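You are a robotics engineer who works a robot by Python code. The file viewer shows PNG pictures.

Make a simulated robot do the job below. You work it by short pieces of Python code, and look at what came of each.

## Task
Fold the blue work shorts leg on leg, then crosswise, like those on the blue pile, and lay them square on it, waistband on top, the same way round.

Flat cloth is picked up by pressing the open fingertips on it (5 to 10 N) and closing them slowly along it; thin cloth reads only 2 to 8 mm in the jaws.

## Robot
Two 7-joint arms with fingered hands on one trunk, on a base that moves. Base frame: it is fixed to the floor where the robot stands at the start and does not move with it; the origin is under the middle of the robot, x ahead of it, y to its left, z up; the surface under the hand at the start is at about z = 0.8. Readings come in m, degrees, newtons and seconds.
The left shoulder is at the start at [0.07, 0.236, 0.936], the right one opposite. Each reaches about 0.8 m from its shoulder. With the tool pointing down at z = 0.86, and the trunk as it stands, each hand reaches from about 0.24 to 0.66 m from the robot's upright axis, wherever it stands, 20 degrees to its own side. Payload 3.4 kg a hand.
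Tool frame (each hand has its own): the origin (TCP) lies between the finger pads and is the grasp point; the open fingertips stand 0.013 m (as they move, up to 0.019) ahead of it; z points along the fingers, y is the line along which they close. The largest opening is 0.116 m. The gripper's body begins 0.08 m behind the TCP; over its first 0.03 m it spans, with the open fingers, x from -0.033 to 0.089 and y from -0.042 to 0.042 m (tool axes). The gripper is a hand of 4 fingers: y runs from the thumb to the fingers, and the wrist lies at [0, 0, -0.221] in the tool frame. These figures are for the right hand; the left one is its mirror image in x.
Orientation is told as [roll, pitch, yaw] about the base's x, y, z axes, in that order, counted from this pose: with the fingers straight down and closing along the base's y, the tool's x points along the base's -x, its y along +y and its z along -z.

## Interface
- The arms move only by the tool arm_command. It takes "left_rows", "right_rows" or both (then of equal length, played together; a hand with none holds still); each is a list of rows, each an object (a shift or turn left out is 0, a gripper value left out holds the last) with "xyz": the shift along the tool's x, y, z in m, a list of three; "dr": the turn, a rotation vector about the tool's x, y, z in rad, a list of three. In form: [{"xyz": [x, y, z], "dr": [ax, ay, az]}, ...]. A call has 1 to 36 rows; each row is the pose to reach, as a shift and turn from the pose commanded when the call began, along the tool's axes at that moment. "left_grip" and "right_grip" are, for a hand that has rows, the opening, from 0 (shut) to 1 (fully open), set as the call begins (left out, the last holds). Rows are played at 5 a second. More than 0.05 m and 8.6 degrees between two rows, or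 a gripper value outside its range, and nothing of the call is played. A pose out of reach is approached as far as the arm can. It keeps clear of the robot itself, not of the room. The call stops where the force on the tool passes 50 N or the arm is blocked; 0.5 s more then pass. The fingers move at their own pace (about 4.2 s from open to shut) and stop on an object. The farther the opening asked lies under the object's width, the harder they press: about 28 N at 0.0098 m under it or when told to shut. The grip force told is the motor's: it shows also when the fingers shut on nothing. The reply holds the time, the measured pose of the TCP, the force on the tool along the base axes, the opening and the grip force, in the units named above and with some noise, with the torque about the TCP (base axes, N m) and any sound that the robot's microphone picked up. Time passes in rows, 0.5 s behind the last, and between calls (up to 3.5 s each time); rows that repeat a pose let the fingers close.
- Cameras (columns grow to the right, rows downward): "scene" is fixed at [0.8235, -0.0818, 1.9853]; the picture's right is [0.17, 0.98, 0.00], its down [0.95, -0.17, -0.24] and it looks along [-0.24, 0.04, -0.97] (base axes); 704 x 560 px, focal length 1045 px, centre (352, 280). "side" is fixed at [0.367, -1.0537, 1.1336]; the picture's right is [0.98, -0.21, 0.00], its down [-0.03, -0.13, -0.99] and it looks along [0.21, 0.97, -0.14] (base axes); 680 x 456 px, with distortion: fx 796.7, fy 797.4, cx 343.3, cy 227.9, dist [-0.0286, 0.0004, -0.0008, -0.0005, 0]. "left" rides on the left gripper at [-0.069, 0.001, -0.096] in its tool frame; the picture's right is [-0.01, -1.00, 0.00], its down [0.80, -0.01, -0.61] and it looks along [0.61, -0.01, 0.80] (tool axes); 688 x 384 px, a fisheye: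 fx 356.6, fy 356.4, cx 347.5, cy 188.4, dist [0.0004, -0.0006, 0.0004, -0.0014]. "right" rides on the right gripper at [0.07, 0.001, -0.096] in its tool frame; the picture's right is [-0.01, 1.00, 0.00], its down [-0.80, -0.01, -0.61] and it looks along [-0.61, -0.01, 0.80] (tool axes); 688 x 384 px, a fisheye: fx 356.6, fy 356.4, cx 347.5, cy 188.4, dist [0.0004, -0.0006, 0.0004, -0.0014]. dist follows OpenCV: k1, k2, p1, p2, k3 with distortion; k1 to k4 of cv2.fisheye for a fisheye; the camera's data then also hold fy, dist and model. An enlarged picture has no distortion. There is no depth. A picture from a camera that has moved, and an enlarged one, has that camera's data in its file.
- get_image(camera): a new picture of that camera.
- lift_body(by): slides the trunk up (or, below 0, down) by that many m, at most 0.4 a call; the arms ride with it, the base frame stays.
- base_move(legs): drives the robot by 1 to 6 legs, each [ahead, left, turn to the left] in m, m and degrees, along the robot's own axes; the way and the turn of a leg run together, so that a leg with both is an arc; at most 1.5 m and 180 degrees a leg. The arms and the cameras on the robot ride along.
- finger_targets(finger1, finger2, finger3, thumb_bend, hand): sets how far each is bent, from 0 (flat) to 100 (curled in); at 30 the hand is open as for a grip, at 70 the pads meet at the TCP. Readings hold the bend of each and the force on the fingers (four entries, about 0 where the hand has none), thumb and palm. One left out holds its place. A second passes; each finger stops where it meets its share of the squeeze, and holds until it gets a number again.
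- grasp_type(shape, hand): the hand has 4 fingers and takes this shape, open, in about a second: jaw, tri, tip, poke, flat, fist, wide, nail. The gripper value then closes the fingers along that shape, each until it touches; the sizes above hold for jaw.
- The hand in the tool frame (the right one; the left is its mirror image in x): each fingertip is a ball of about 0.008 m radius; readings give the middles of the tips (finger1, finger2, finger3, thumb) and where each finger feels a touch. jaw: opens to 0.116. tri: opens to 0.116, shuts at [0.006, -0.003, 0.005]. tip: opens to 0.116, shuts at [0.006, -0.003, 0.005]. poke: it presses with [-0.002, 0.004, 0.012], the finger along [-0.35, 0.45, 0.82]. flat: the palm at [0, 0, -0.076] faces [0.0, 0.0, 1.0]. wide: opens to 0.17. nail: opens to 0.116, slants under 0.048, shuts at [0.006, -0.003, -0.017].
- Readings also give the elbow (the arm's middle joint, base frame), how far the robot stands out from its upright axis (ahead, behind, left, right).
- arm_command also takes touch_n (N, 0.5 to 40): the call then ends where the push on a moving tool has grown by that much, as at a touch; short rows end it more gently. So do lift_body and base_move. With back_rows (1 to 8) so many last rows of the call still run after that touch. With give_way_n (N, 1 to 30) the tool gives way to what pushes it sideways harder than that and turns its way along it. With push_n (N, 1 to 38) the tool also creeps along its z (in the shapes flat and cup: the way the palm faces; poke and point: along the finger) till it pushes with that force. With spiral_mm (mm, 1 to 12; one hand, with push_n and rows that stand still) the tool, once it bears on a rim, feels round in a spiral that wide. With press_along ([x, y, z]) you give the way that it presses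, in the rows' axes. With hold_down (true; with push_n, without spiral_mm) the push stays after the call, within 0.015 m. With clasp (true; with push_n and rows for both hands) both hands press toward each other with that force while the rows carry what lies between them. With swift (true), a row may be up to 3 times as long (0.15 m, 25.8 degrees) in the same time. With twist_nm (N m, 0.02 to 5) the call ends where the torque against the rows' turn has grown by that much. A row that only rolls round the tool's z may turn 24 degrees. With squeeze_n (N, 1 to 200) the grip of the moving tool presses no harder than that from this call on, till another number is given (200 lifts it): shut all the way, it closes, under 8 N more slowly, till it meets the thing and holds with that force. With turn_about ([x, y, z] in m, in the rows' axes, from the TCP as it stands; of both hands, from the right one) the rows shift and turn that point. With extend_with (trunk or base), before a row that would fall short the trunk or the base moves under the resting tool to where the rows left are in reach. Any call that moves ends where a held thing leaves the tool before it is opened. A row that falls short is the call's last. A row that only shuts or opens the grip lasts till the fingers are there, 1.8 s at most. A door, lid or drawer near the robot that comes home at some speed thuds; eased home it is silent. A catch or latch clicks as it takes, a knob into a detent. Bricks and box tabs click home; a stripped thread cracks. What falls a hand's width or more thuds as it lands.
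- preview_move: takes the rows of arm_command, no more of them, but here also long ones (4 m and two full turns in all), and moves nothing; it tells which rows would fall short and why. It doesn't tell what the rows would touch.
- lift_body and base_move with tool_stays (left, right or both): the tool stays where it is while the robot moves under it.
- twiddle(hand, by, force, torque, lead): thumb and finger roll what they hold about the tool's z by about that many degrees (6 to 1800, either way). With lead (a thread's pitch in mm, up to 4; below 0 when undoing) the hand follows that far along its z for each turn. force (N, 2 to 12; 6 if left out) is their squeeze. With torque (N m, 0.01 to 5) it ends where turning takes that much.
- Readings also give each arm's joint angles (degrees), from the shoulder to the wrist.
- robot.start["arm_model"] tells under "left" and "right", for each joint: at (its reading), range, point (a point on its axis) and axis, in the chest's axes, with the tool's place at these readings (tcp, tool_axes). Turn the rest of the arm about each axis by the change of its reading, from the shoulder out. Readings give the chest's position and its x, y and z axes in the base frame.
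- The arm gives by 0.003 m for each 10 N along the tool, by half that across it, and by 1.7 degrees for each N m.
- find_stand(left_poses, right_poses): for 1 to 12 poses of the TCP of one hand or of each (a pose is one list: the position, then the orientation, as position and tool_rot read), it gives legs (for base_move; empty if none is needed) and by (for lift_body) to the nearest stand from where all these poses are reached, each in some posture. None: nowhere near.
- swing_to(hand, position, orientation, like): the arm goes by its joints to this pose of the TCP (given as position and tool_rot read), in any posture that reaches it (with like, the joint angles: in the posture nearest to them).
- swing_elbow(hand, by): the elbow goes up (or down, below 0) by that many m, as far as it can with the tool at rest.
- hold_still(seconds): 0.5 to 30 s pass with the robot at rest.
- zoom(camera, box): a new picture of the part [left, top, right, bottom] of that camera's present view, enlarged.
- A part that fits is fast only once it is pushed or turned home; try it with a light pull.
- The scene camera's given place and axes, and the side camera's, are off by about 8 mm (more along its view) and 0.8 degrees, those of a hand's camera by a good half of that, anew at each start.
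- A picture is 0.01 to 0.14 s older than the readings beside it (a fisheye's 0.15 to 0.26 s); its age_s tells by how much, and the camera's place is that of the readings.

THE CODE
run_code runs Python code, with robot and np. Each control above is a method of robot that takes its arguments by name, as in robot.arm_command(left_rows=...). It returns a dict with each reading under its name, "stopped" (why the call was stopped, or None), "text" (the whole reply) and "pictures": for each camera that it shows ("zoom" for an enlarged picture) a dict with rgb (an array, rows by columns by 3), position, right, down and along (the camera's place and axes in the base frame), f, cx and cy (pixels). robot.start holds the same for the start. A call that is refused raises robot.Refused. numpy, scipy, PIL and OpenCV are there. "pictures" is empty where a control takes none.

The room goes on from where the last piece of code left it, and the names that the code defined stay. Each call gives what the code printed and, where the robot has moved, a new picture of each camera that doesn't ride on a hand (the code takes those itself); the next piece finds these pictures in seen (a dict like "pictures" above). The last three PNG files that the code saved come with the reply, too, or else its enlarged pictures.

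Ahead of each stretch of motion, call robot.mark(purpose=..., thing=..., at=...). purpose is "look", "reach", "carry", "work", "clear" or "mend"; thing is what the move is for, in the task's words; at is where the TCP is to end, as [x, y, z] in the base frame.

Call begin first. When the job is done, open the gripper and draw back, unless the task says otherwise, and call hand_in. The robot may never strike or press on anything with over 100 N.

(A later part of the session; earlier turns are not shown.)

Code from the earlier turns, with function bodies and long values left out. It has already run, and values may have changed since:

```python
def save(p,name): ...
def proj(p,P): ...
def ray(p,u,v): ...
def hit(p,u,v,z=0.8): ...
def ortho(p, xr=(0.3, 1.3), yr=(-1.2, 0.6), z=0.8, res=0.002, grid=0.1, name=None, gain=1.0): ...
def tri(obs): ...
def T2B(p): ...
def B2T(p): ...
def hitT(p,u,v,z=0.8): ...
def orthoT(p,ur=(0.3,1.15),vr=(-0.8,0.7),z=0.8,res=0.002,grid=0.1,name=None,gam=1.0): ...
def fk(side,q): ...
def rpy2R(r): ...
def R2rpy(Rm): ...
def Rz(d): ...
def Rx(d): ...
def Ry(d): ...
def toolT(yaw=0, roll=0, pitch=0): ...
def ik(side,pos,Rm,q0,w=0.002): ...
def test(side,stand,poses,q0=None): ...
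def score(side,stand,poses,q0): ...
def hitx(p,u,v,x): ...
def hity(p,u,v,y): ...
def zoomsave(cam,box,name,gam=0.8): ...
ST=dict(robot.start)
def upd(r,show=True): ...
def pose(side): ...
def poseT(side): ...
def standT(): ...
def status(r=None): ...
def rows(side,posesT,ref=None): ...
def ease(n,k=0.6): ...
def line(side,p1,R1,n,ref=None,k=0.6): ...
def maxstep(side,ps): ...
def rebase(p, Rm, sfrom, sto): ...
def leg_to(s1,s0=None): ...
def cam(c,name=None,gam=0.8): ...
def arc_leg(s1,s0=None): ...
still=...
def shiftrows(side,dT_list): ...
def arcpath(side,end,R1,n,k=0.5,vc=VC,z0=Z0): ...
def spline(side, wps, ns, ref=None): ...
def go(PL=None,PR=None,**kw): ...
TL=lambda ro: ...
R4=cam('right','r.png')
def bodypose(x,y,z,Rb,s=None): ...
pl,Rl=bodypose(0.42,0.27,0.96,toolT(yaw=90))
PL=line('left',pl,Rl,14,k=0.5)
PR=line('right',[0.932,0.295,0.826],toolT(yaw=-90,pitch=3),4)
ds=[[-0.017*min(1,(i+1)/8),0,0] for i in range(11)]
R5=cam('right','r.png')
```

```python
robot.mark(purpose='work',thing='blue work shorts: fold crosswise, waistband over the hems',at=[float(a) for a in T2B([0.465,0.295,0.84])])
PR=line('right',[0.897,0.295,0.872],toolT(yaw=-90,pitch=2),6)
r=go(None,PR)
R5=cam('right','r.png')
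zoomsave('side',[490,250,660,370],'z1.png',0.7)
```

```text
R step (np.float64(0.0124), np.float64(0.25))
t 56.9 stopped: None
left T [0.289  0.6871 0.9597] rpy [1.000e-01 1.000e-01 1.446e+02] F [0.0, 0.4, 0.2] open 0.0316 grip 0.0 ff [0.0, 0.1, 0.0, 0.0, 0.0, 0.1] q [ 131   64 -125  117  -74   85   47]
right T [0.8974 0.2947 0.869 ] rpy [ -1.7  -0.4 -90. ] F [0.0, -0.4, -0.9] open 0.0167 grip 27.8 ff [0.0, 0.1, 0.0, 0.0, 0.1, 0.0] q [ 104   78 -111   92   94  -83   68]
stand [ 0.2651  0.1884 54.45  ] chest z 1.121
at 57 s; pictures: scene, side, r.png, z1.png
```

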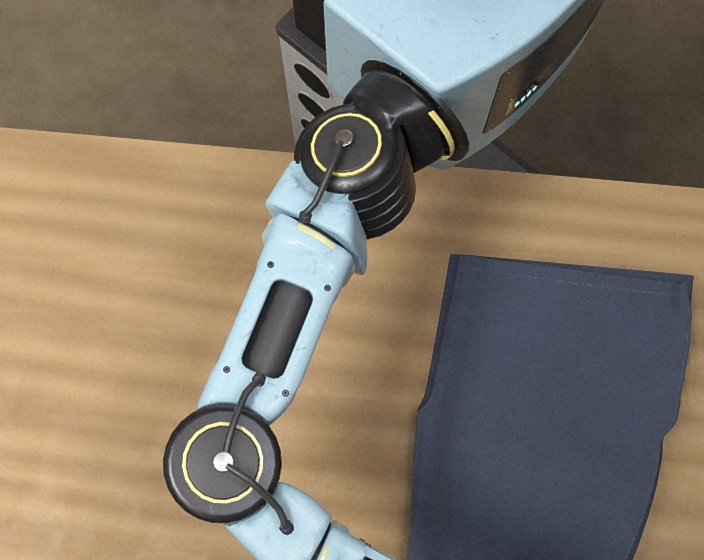

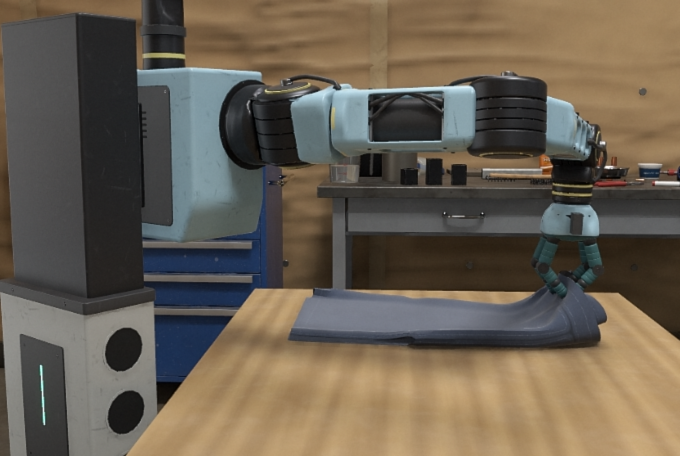

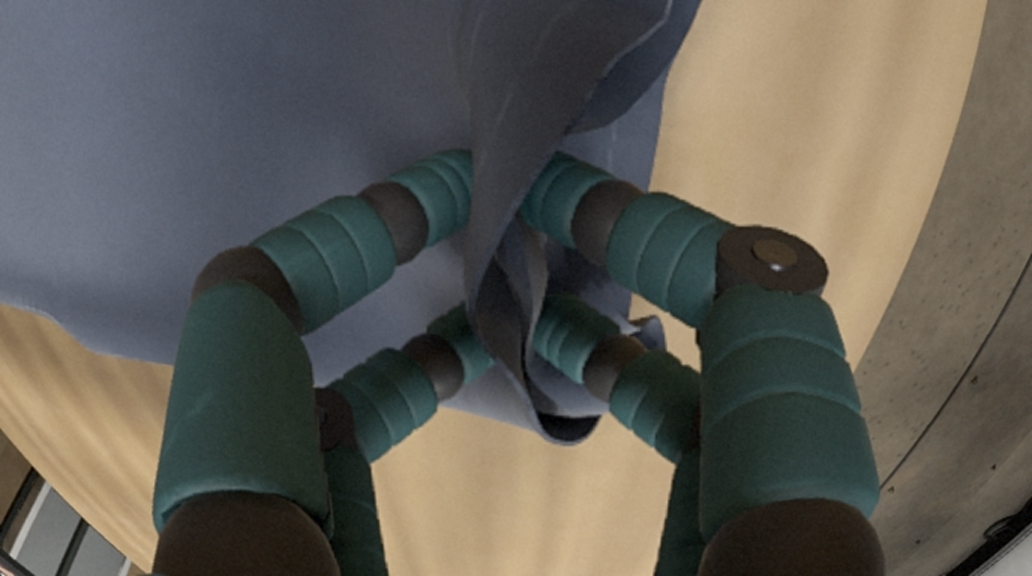

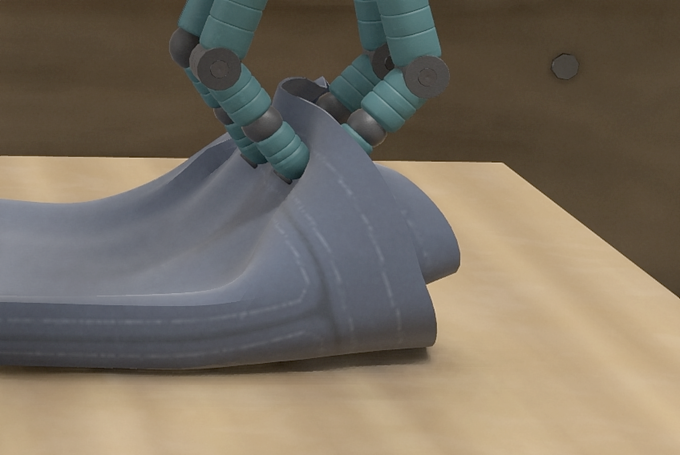

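```python
PR=spline('right',[([0.845,0.295,0.945],toolT(yaw=-90,pitch=4)),([0.765,0.295,0.995],toolT(yaw=-90,pitch=0))],[6,6])
r=go(None,PR)
R5=cam('right','r.png')
zoomsave('side',[380,180,640,370],'z1.png',0.7)
```

```text
R step (np.float64(0.0167), np.float64(1.12))
t 60.0 stopped: None
left T [0.289  0.6873 0.9596] rpy [1.000e-01 1.000e-01 1.446e+02] F [-0.1, 0.5, 0.0] open 0.0316 grip 0.0 ff [0.0, 0.0, 0.0, 0.0, 0.0, 0.0] q [ 131   64 -125  117  -74   85   47]
right T [0.7657 0.2949 0.996 ] rpy [ -0.2   0.3 -90. ] F [0.3, -0.3, -1.4] open 0.0164 grip 28.0 ff [0.0, 0.0, 0.0, 0.0, 0.0, 0.0] q [ 114   84  -97  121  101 -103   92]
stand [ 0.2651  0.1884 54.45  ] chest z 1.121
at 60 s; pictures: scene, side, r.png, z1.png
```

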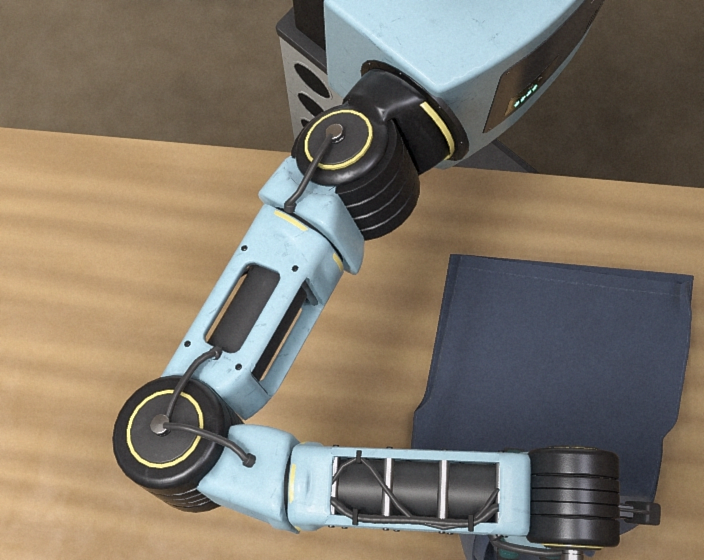

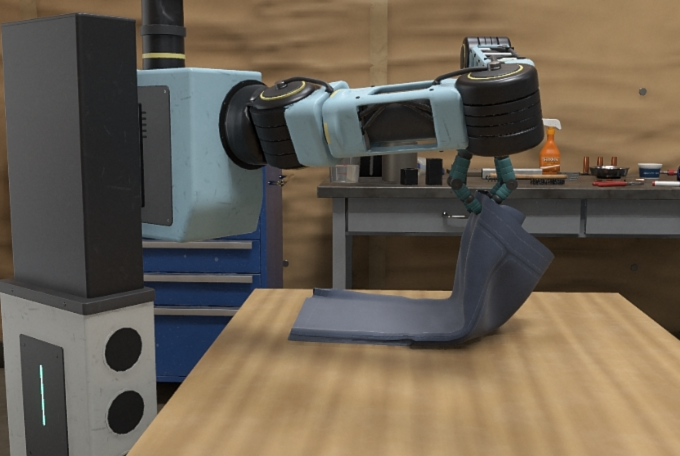

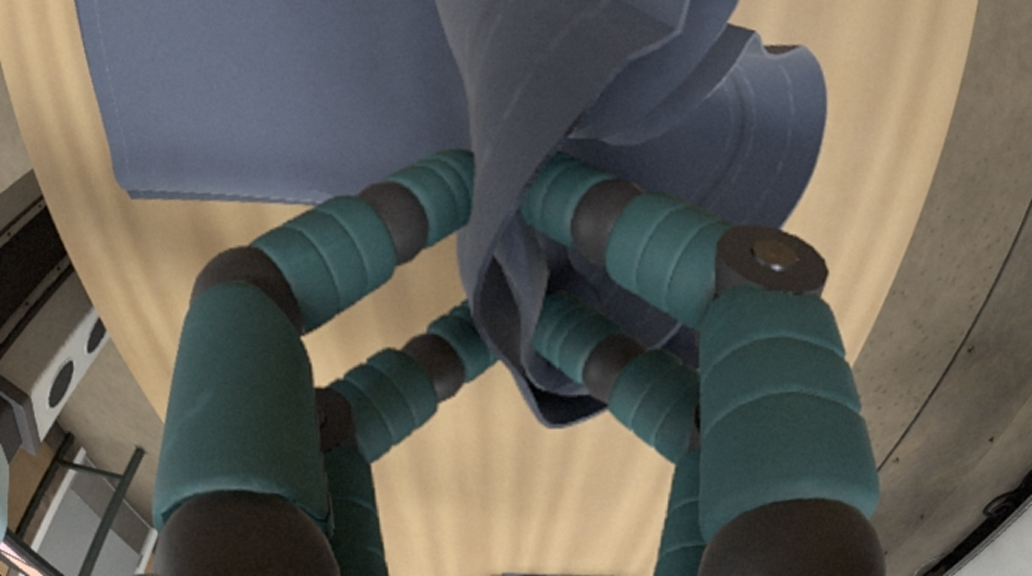

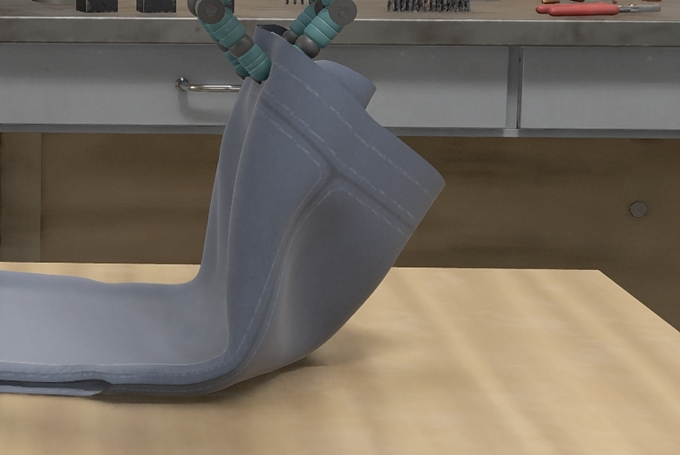

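```python
PR=spline('right',[([0.71,0.295,1.008],toolT(yaw=-90,pitch=-4)),([0.655,0.295,1.000],toolT(yaw=-90,pitch=-8))],[4,4])
r=go(None,PR)
if r:
    for st in [(0.08,0.34,0,1.121),(0.06,0.36,0,1.121)]:
        print(st,score('right',st,[poseT('right'),((0.56,0.295,0.92),toolT(yaw=-90,pitch=-22)),((0.465,0.295,0.84),toolT(yaw=-90,pitch=-35)),((0.685,0.24,0.82),toolT(yaw=-90,pitch=5))],np.array(ST['right_joint angles'])))
        print(score('left',st,[((0.685,0.44,0.82),toolT(yaw=90,pitch=5))],np.array(ST['left_joint angles'])))
    R5=cam('right','r.png')
    zoomsave('side',[340,160,600,370],'z1.png',0.7)
```

```text
R step (np.float64(0.0148), np.float64(1.07))
t 63.3 stopped: None
left T [0.2887 0.6873 0.9596] rpy [  0.    0.2 144.6] F [0.2, 0.6, -0.1] open 0.0316 grip 0.0 ff [0.1, 0.0, 0.0, 0.1, 0.0, 0.0] q [ 131   64 -125  117  -74   85   47]
right T [0.6556 0.2941 0.9993] rpy [  8.    0.  -89.8] F [0.6, 0.0, -1.6] open 0.0164 grip 28.6 ff [0.0, 0.0, 0.0, 0.1, 0.1, 0.1] q [ 121   77  -97  143  106 -102  120]
stand [ 0.2651  0.1884 54.45  ] chest z 1.1213
(0.08, 0.34, 0, 1.121) (np.float64(9.360932800268573e-06), np.float64(1.8140325416507324), [array([105.,  12., -96.,  63.,  99., -89.,  51.]), array([ 102.,   27., -101.,  109.,   76.,  -78.,   84.]), array([  92.,   25., -113.,  132.,   43.,  -86.,  116.]), array([ 80.,  -4., -81.,  19.,  80., -88.,  22.])])
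(np.float64(7.944181413443459e-06), np.float64(6.8668698022555645), [array([  86.,   -5., -116.,   19.,  -65.,   83.,   22.])])
(0.06, 0.36, 0, 1.121) (np.float64(0.01280632626899675), np.float64(-0.5089141623118874), [array([105.,  11., -97.,  57.,  98., -89.,  45.]), array([ 101.,   30., -101.,  107.,   76.,  -77.,   80.]), array([  91.,   31., -112.,  132.,   42.,  -84.,  110.]), array([ 83.,  -5., -98.,  11.,  97., -85.,  17.])])
(np.float64(0.02111549831161652), np.float64(-0.5898512210229274), [array([  84.,   -9., -110.,   11.,  -70.,   83.,   20.])])
at 64 s; pictures: scene, side, r.png, z1.png
```

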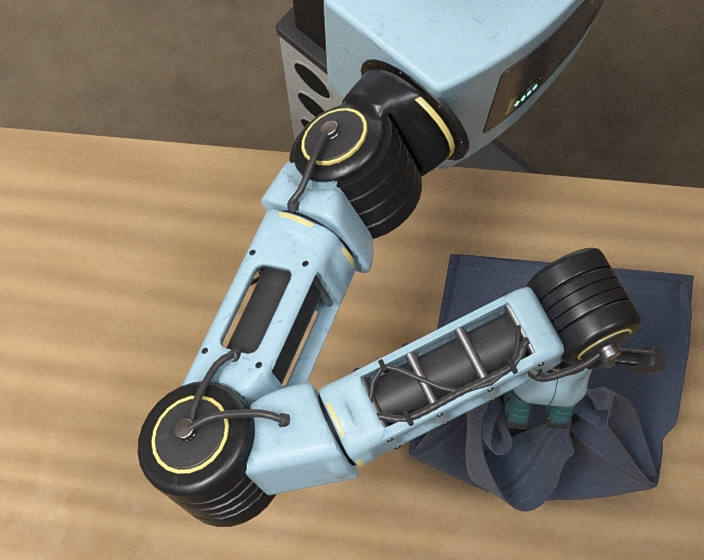

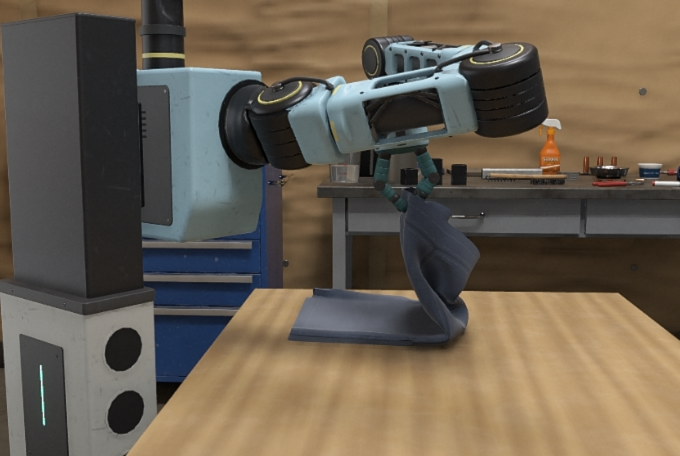

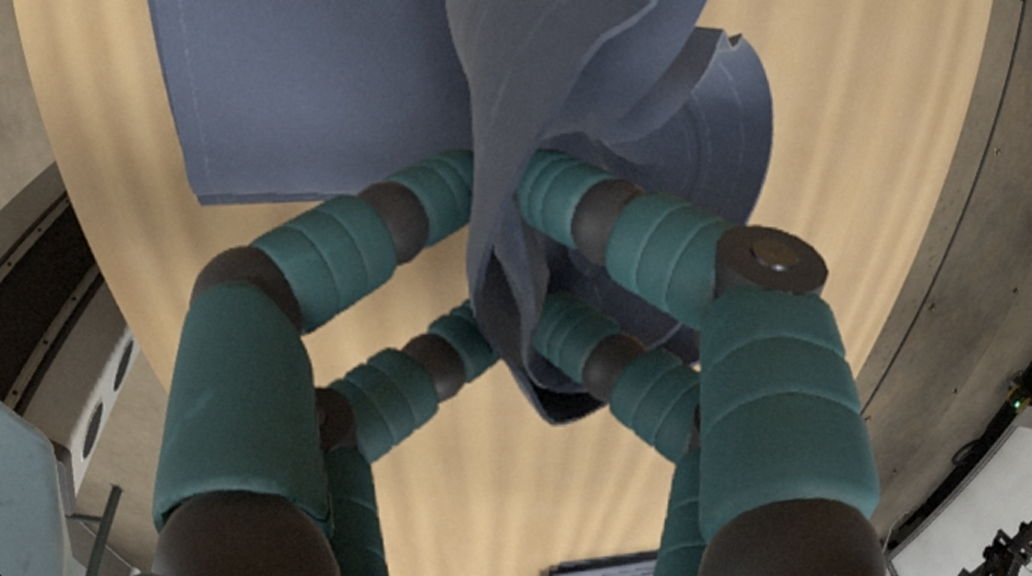

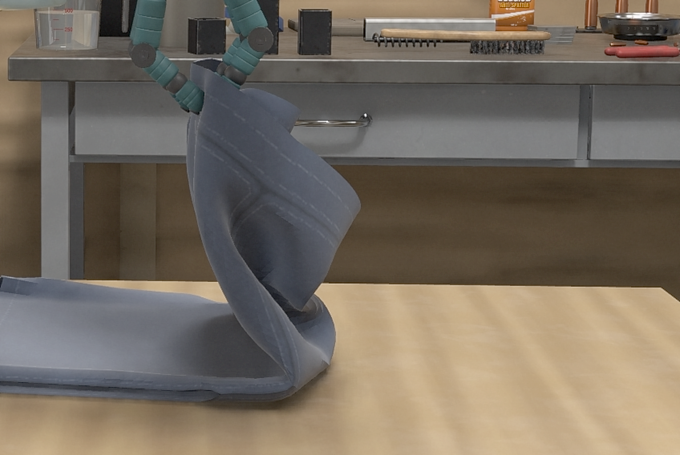

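```python
S3=np.array([0.095,0.345,0.])
lg=arc_leg(S3); print(lg)
r=upd(robot.base_move(legs=[lg],tool_stays='right'))
L5=cam('left','l.png'); 
zoomsave('scene',[400,330,690,560],'z1.png',0.6)
```

```text
[-0.08266185233596274, 0.22549114615195437, -54.45]
t 71.9 stopped: None
left T [0.5161 0.6178 0.9593] rpy [ 0.   0.2 89.8] F [-0.2, 0.3, -0.4] open 0.0316 grip 0.1 ff [0.0, 0.1, 0.0, 0.0, 0.0, 0.0] q [ 131   64 -125  117  -74   85   47]
right T [0.6561 0.292  0.9995] rpy [  8.   -0.2 -90.1] F [0.2, -0.4, -1.8] open 0.0164 grip 28.0 ff [0.0, 0.1, 0.0, 0.1, 0.0, 0.0] q [107  17 -96  72  99 -89  55]
stand [ 0.0988  0.3484 -0.45  ] chest z 1.1203
at 73 s; pictures: scene, side, l.png, z1.png
```

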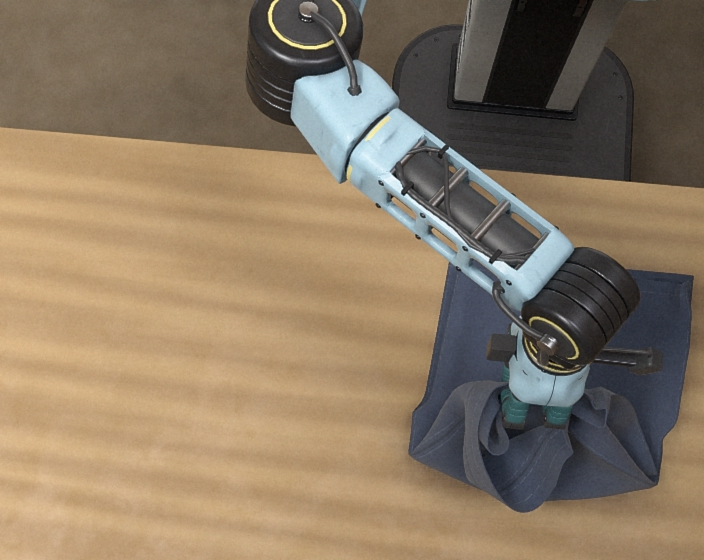

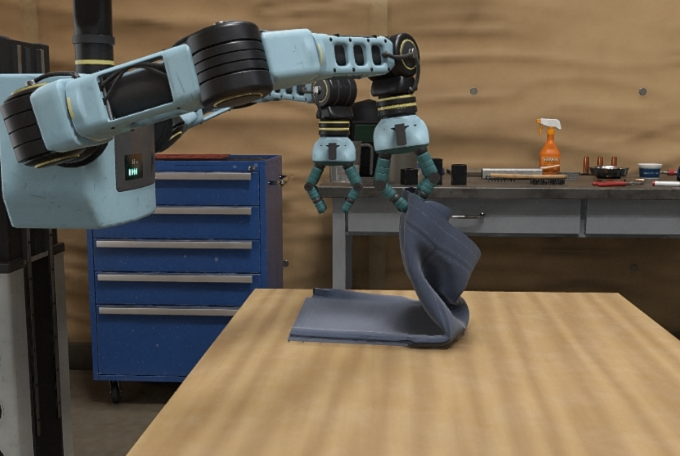

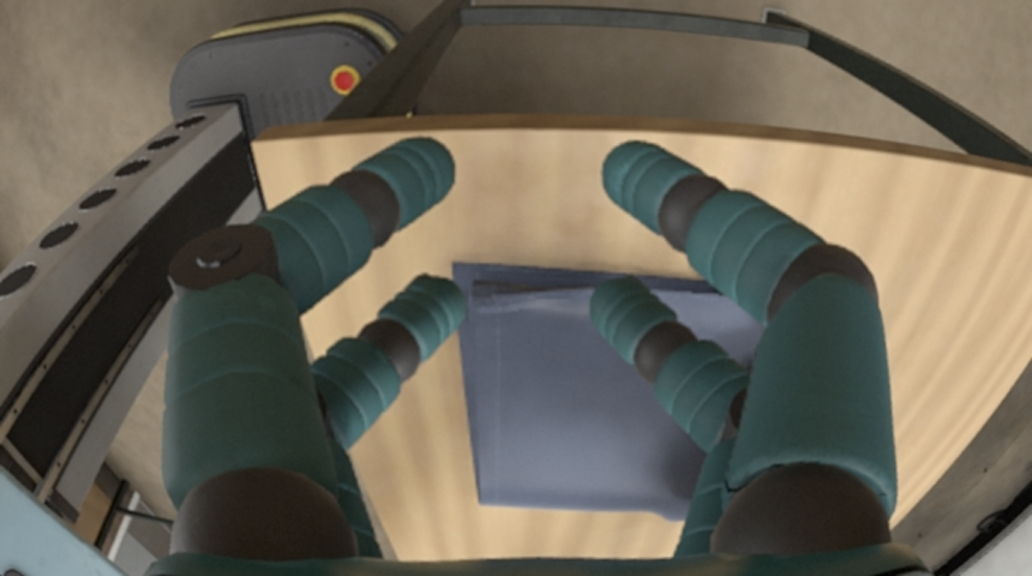

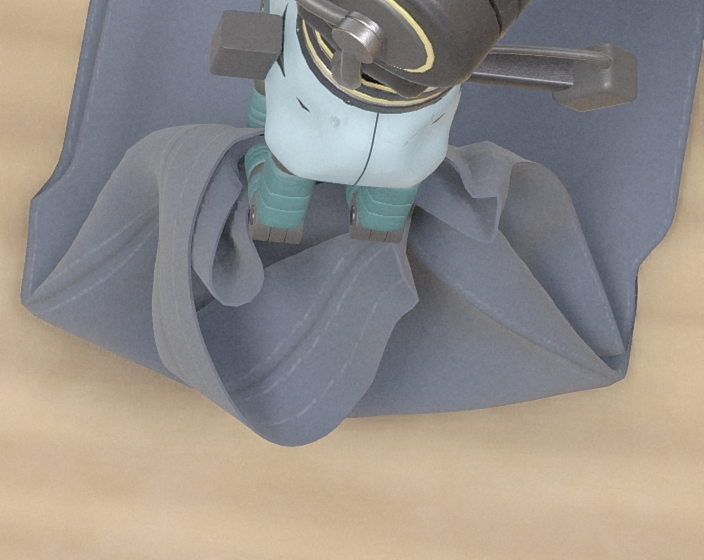

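```python
PR=spline('right',[([0.56,0.295,0.935],toolT(yaw=-90,pitch=-24)),([0.485,0.295,0.862],toolT(yaw=-90,pitch=-36))],[8,8])
r=go(None,PR)
if r:
    L5=cam('left','l.png'); 
    zoomsave('scene',[400,220,700,520],'z1.png',0.6)
    zoomsave('side',[240,240,480,380],'z2.png',0.7)
```

```text
R step (np.float64(0.0152), np.float64(2.22))
t 77.8 stopped: None
left T [0.5162 0.6175 0.9594] rpy [ 0.   0.2 89.8] F [0.0, 0.5, -0.2] open 0.0316 grip 0.1 ff [0.0, 0.0, 0.0, 0.0, 0.0, 0.0] q [ 131   64 -125  117  -74   85   46]
right T [0.4854 0.2935 0.8622] rpy [ 35.9   0.3 -90.1] F [1.7, -1.0, -2.3] open 0.0161 grip 28.3 ff [0.1, 0.0, 0.1, 0.0, 0.0, 0.0] q [ 101   25 -116  136   48  -83  119]
stand [ 0.0989  0.3483 -0.35  ] chest z 1.1197
at 78 s; pictures: scene, side, l.png, z1.png, z2.png
```

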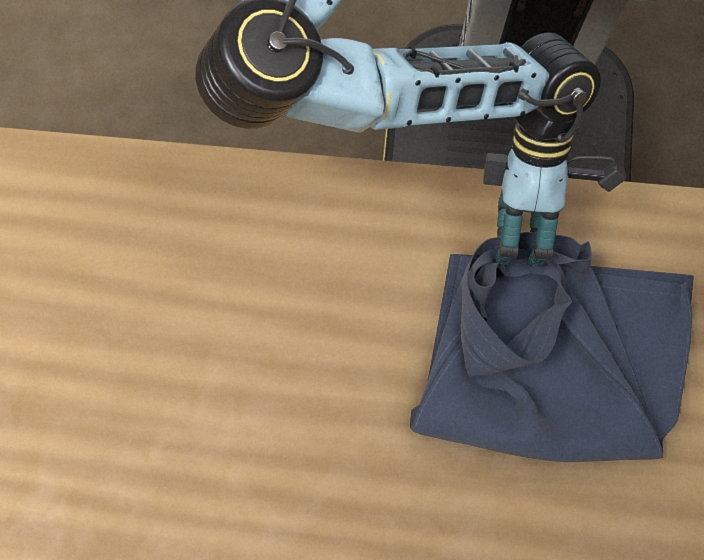

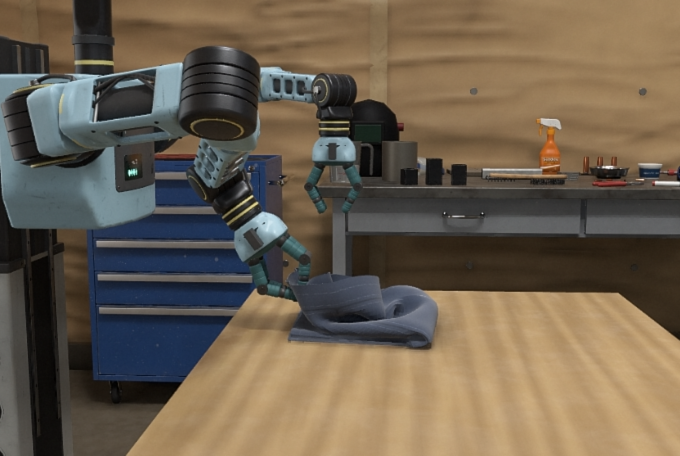

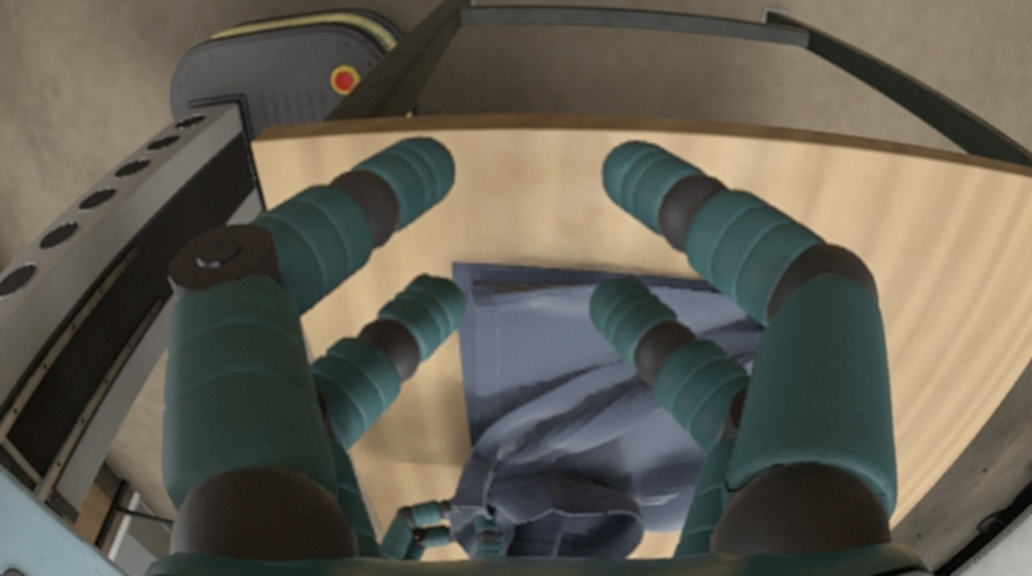

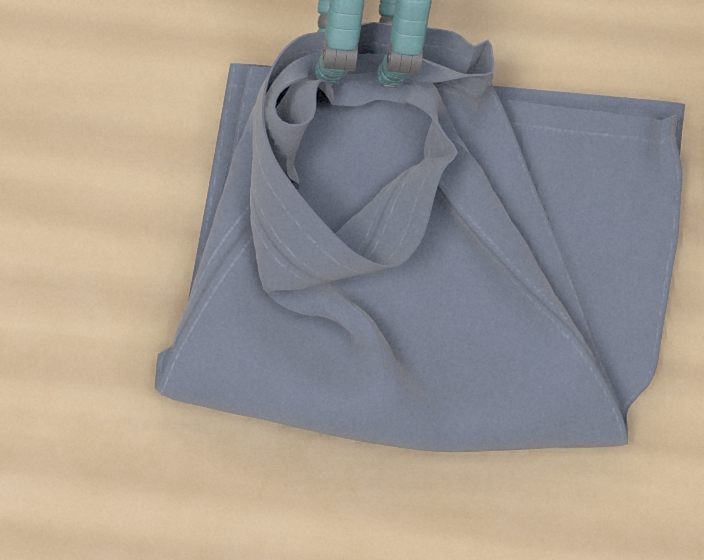

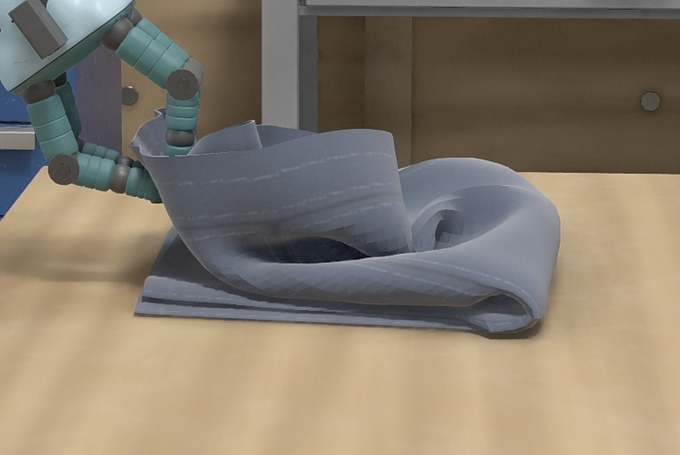

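```python
Zs=zoomsave('scene',[400,220,700,520],'z1.png',0.6)
Zd=robot.zoom(camera='side',box=[240,240,480,380])['pictures']['zoom']
def triT(obs):
    X,res=tri(obs); return B2T(X).round(4),res
print('rim far',triT([(Zs,375,268),(Zd,392,132)]))
print('inner loop',triT([(Zs,295,122),(Zd,255,122)]))
for uv in [(157,385),(300,430),(450,452),(627,443)]: print('fold',uv,hitT(Zs,*uv,0.818))
for uv in [(230,64),(684,104)]: print('hem',uv,hitT(Zs,*uv,0.806))
for uv in [(262,130),(300,205),(340,245),(375,268),(400,245),(425,205),(455,155),(435,100)]: print('rim',uv,hitT(Zs,*uv,0.875))
orthoT(Zs,ur=(0.42,0.75),vr=(0.17,0.53),z=0.875,name='o1.png',res=0.0005,grid=0.02,gam=0.55)
zoomsave('side',[280,255,400,345],'z2.png',0.7)
```

```text
rim far (array([0.6162, 0.307 , 0.8875]), array([0., 0.]))
inner loop (array([0.5415, 0.2548, 0.9031]), array([0.0025, 0.0025]))
fold (157, 385) [0.6858 0.1918 0.818 ]
fold (300, 430) [0.7046 0.2782 0.818 ]
fold (450, 452) [0.7095 0.3673 0.818 ]
fold (627, 443) [0.6947 0.4714 0.818 ]
hem (230, 64) [0.4804 0.2225 0.806 ]
hem (684, 104) [0.4806 0.5064 0.806 ]
rim (262, 130) [0.5383 0.2389 0.875 ]
rim (300, 205) [0.581  0.2637 0.875 ]
rim (340, 245) [0.6024 0.2881 0.875 ]
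rim (375, 268) [0.614  0.3089 0.875 ]
rim (400, 245) [0.5992 0.3226 0.875 ]
rim (425, 205) [0.5744 0.3359 0.875 ]
rim (455, 155) [0.5431 0.3521 0.875 ]
rim (435, 100) [0.511  0.3391 0.875 ]
at 78 s; pictures: z1.png, o1.png, z2.png
```

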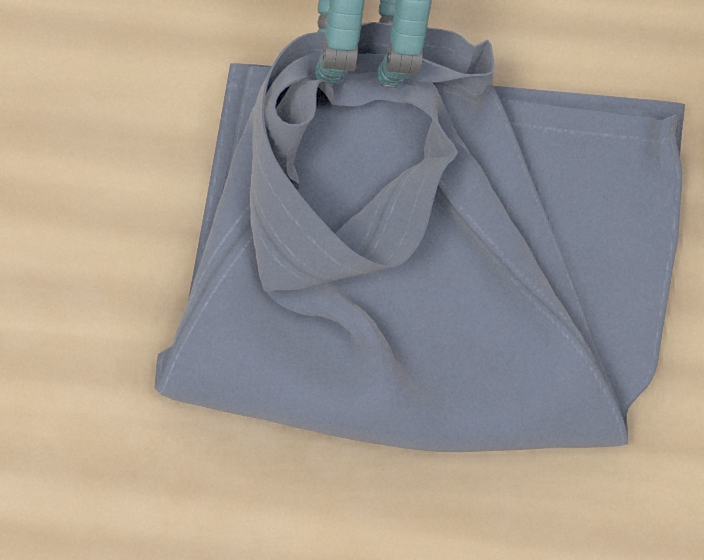

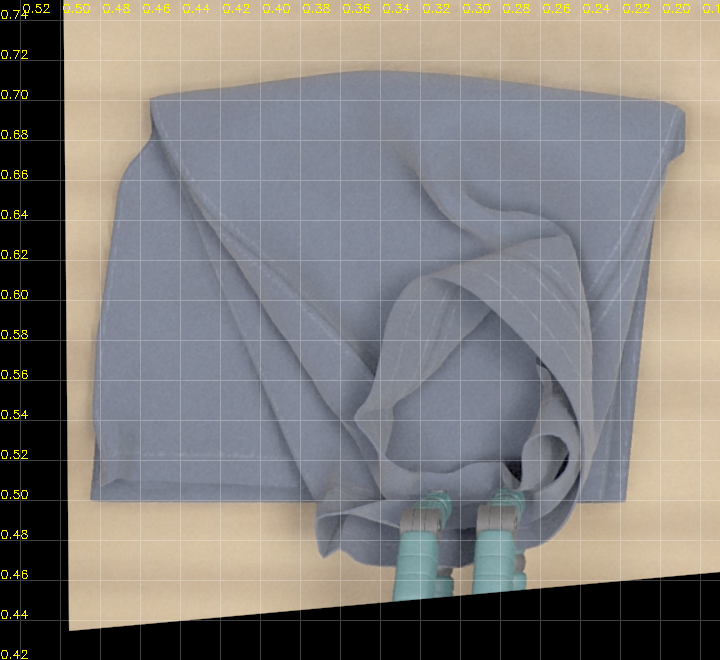

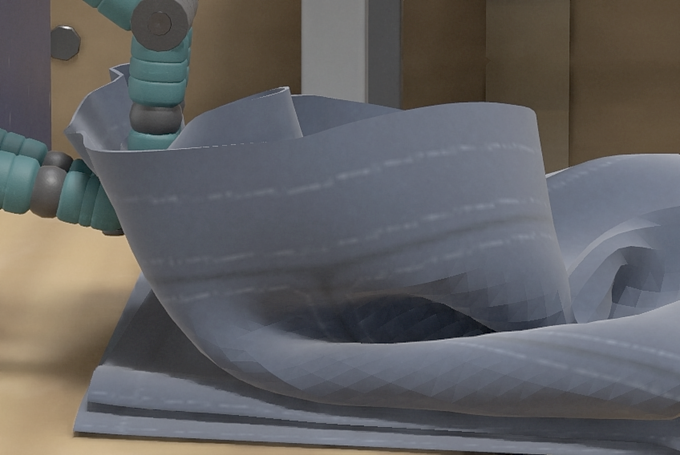

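```python
robot.mark(purpose='mend',thing='outer layer of the waistband, which stayed behind in the cross fold',at=[float(a) for a in T2B([0.60,0.30,0.868])])
PL=spline('left',[([0.595,0.40,0.955],toolT(yaw=90,pitch=4)),([0.600,0.30,0.925],toolT(yaw=90,pitch=8))],[8,6])
PR=line('right',[0.470,0.294,0.842],toolT(yaw=-90,pitch=-34),14)
r=go(PL,PR,left_grip=0.42)
if r:
    L5=cam('left','l.png')
    Zs=zoomsave('scene',[400,220,700,520],'z1.png',0.6)
    Zd=zoomsave('side',[240,230,480,370],'z2.png',0.7)
```

```text
L step (np.float64(0.0357), np.float64(0.73))
R step (np.float64(0.0023), np.float64(0.18))
t 81.9 stopped: None
left T [0.6001 0.2988 0.9247] rpy [ 8.  -0.3 89.9] F [0.2, 0.3, -0.5] open 0.0487 grip 0.0 ff [0.1, 0.0, 0.0, 0.0, 0.0, 0.1] q [ 105   -6 -111   54  -58   86   54]
right T [0.4696 0.2938 0.842 ] rpy [ 34.2   0.  -89.7] F [1.9, -1.1, -1.7] open 0.0161 grip 28.0 ff [0.0, 0.1, 0.0, 0.0, 0.1, 0.0] q [  98   23 -117  136   46  -84  121]
stand [ 0.0989  0.3483 -0.35  ] chest z 1.1209
at 82 s; pictures: scene, side, l.png, z1.png, z2.png
```

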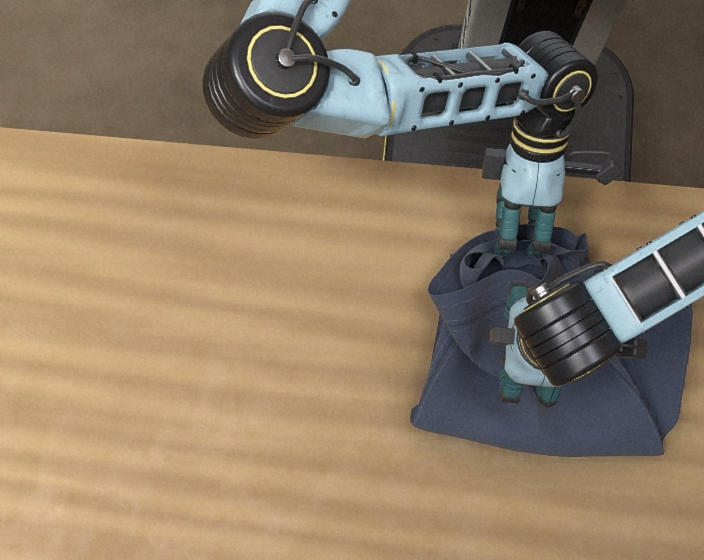

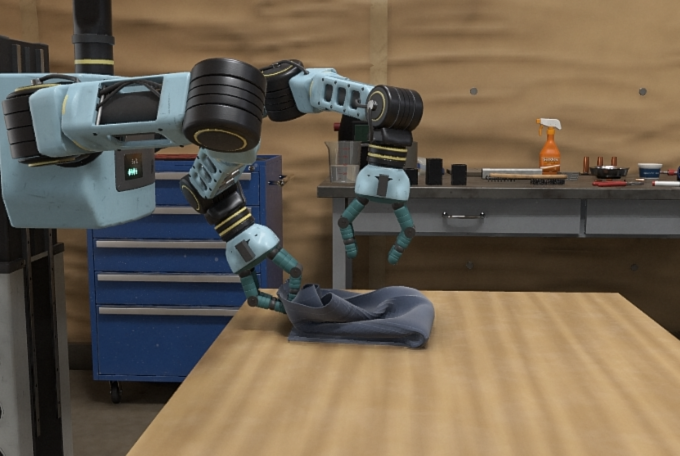

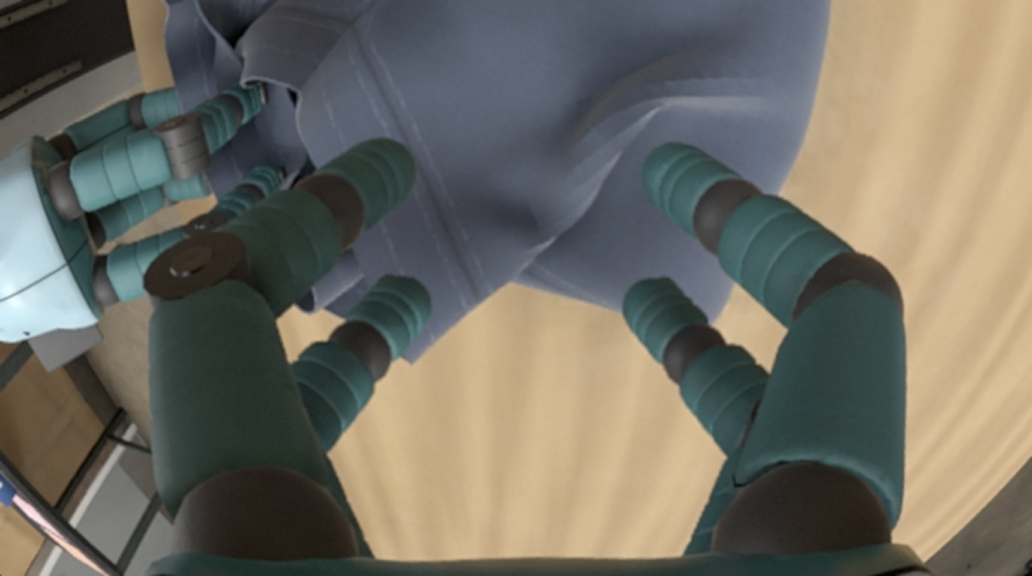

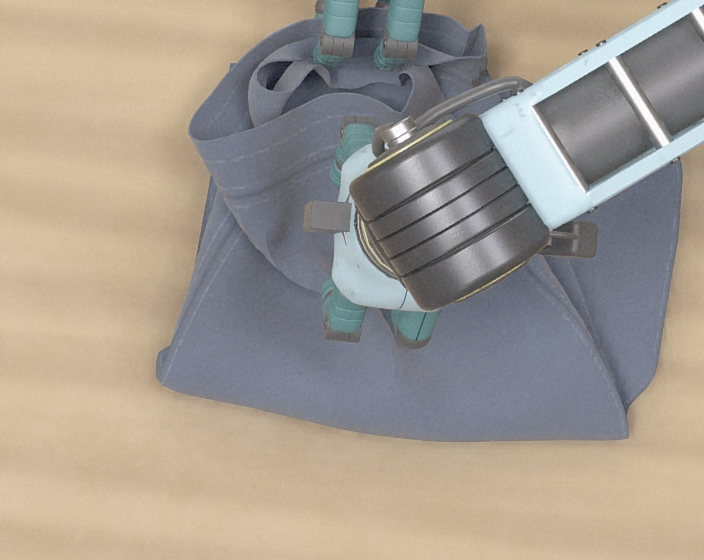

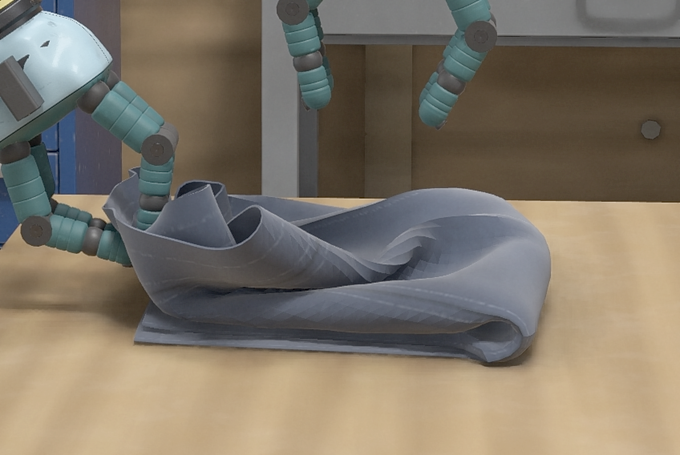

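```python
robot.mark(purpose='clear',thing='waistband of the blue work shorts',at=[float(a) for a in T2B([0.43,0.20,0.92])])
TR=lambda p: toolT(yaw=-90,pitch=p)
PR=spline('right',[([0.466,0.294,0.843],TR(-32)),([0.435,0.292,0.843],TR(-16)),([0.405,0.285,0.865],TR(-8)),([0.42,0.20,0.92],TR(-4))],[4,6,4,5])
r=go(None,PR,right_grip=0.28)
if r:
    L5=cam('left','l.png')
    Zs=zoomsave('scene',[400,180,700,480],'z1.png',0.6)
    Zd=zoomsave('side',[230,250,470,380],'z2.png',0.7)
```

```text
R step (np.float64(0.029), np.float64(3.27))
t 86.3 stopped: None
left T [0.6002 0.2986 0.9246] rpy [ 8.  -0.3 90. ] F [0.2, 0.4, -0.9] open 0.0487 grip 0.0 ff [0.0, 0.1, 0.1, 0.1, 0.1, 0.1] q [ 106   -6 -113   54  -57   86   53]
right T [0.4195 0.2008 0.9199] rpy [  3.9  -0.2 -89.9] F [-0.2, -0.2, -0.8] open 0.0319 grip 0.0 ff [0.1, 0.0, 0.0, 0.0, 0.0, 0.1] q [ 106   54 -101  140   94  -84   84]
stand [ 0.0989  0.3483 -0.35  ] chest z 1.1199
at 86 s; pictures: scene, side, l.png, z1.png, z2.png
```

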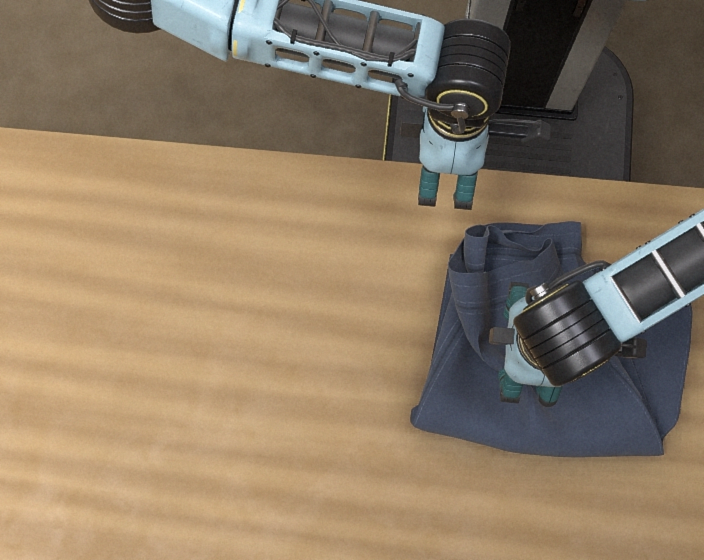

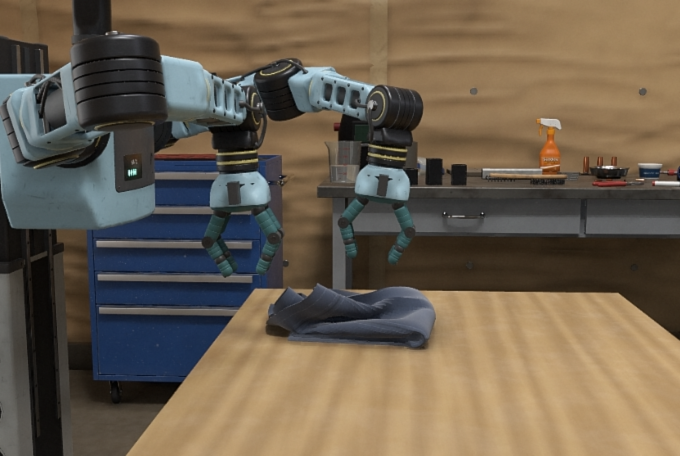

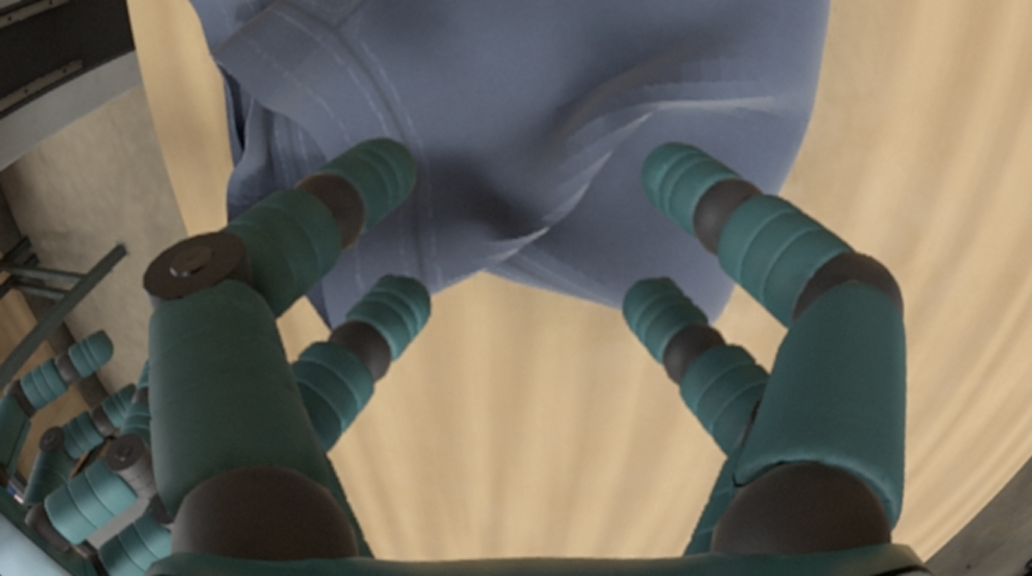

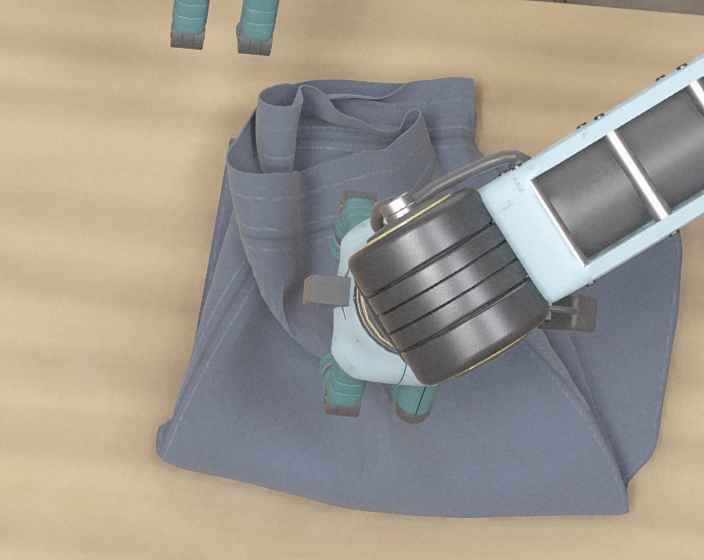

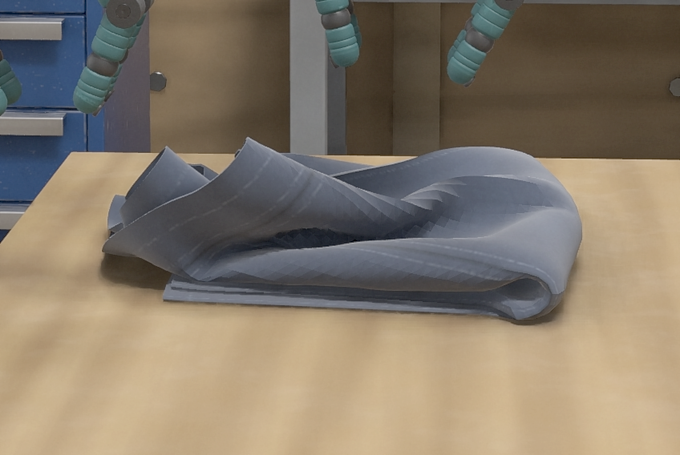

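```python
robot.mark(purpose='mend',thing='rolled-in ends of the waistband',at=[float(a) for a in T2B([0.455,0.34,0.835])])
PL=line('left',[0.465,0.40,0.925],toolT(yaw=180),14,k=0.4)
PR=line('right',[0.465,0.15,0.925],toolT(yaw=0),14,k=0.4)
r=go(PL,PR,left_grip=0.36,right_grip=0.36)
if r:
    L5=cam('left','l.png',0.7); R5=cam('right','r.png',0.7)
    Zs=zoomsave('scene',[400,180,700,480],'z1.png',0.6)
```

```text
L step (np.float64(0.0144), np.float64(7.71))
R step (np.float64(0.0058), np.float64(7.68))
t 89.7 stopped: None
left T [0.465  0.3997 0.9246] rpy [ 2.0e-01 -1.0e-01 -1.8e+02] F [0.8, 0.1, -0.5] open 0.0403 grip 0.1 ff [0.0, 0.1, 0.0, 0.1, 0.0, 0.0] q [ 137   17 -130  118  -54   56  163]
right T [0.4649 0.1497 0.9253] rpy [ 0.2 -0.1 -0.1] F [0.1, 0.4, -0.4] open 0.04 grip 0.0 ff [0.0, 0.0, 0.0, 0.1, 0.0, 0.0] q [104  62 -99 129  97 -88 -23]
stand [ 0.0989  0.3483 -0.35  ] chest z 1.1205
at 90 s; pictures: scene, side, l.png, r.png, z1.png
```

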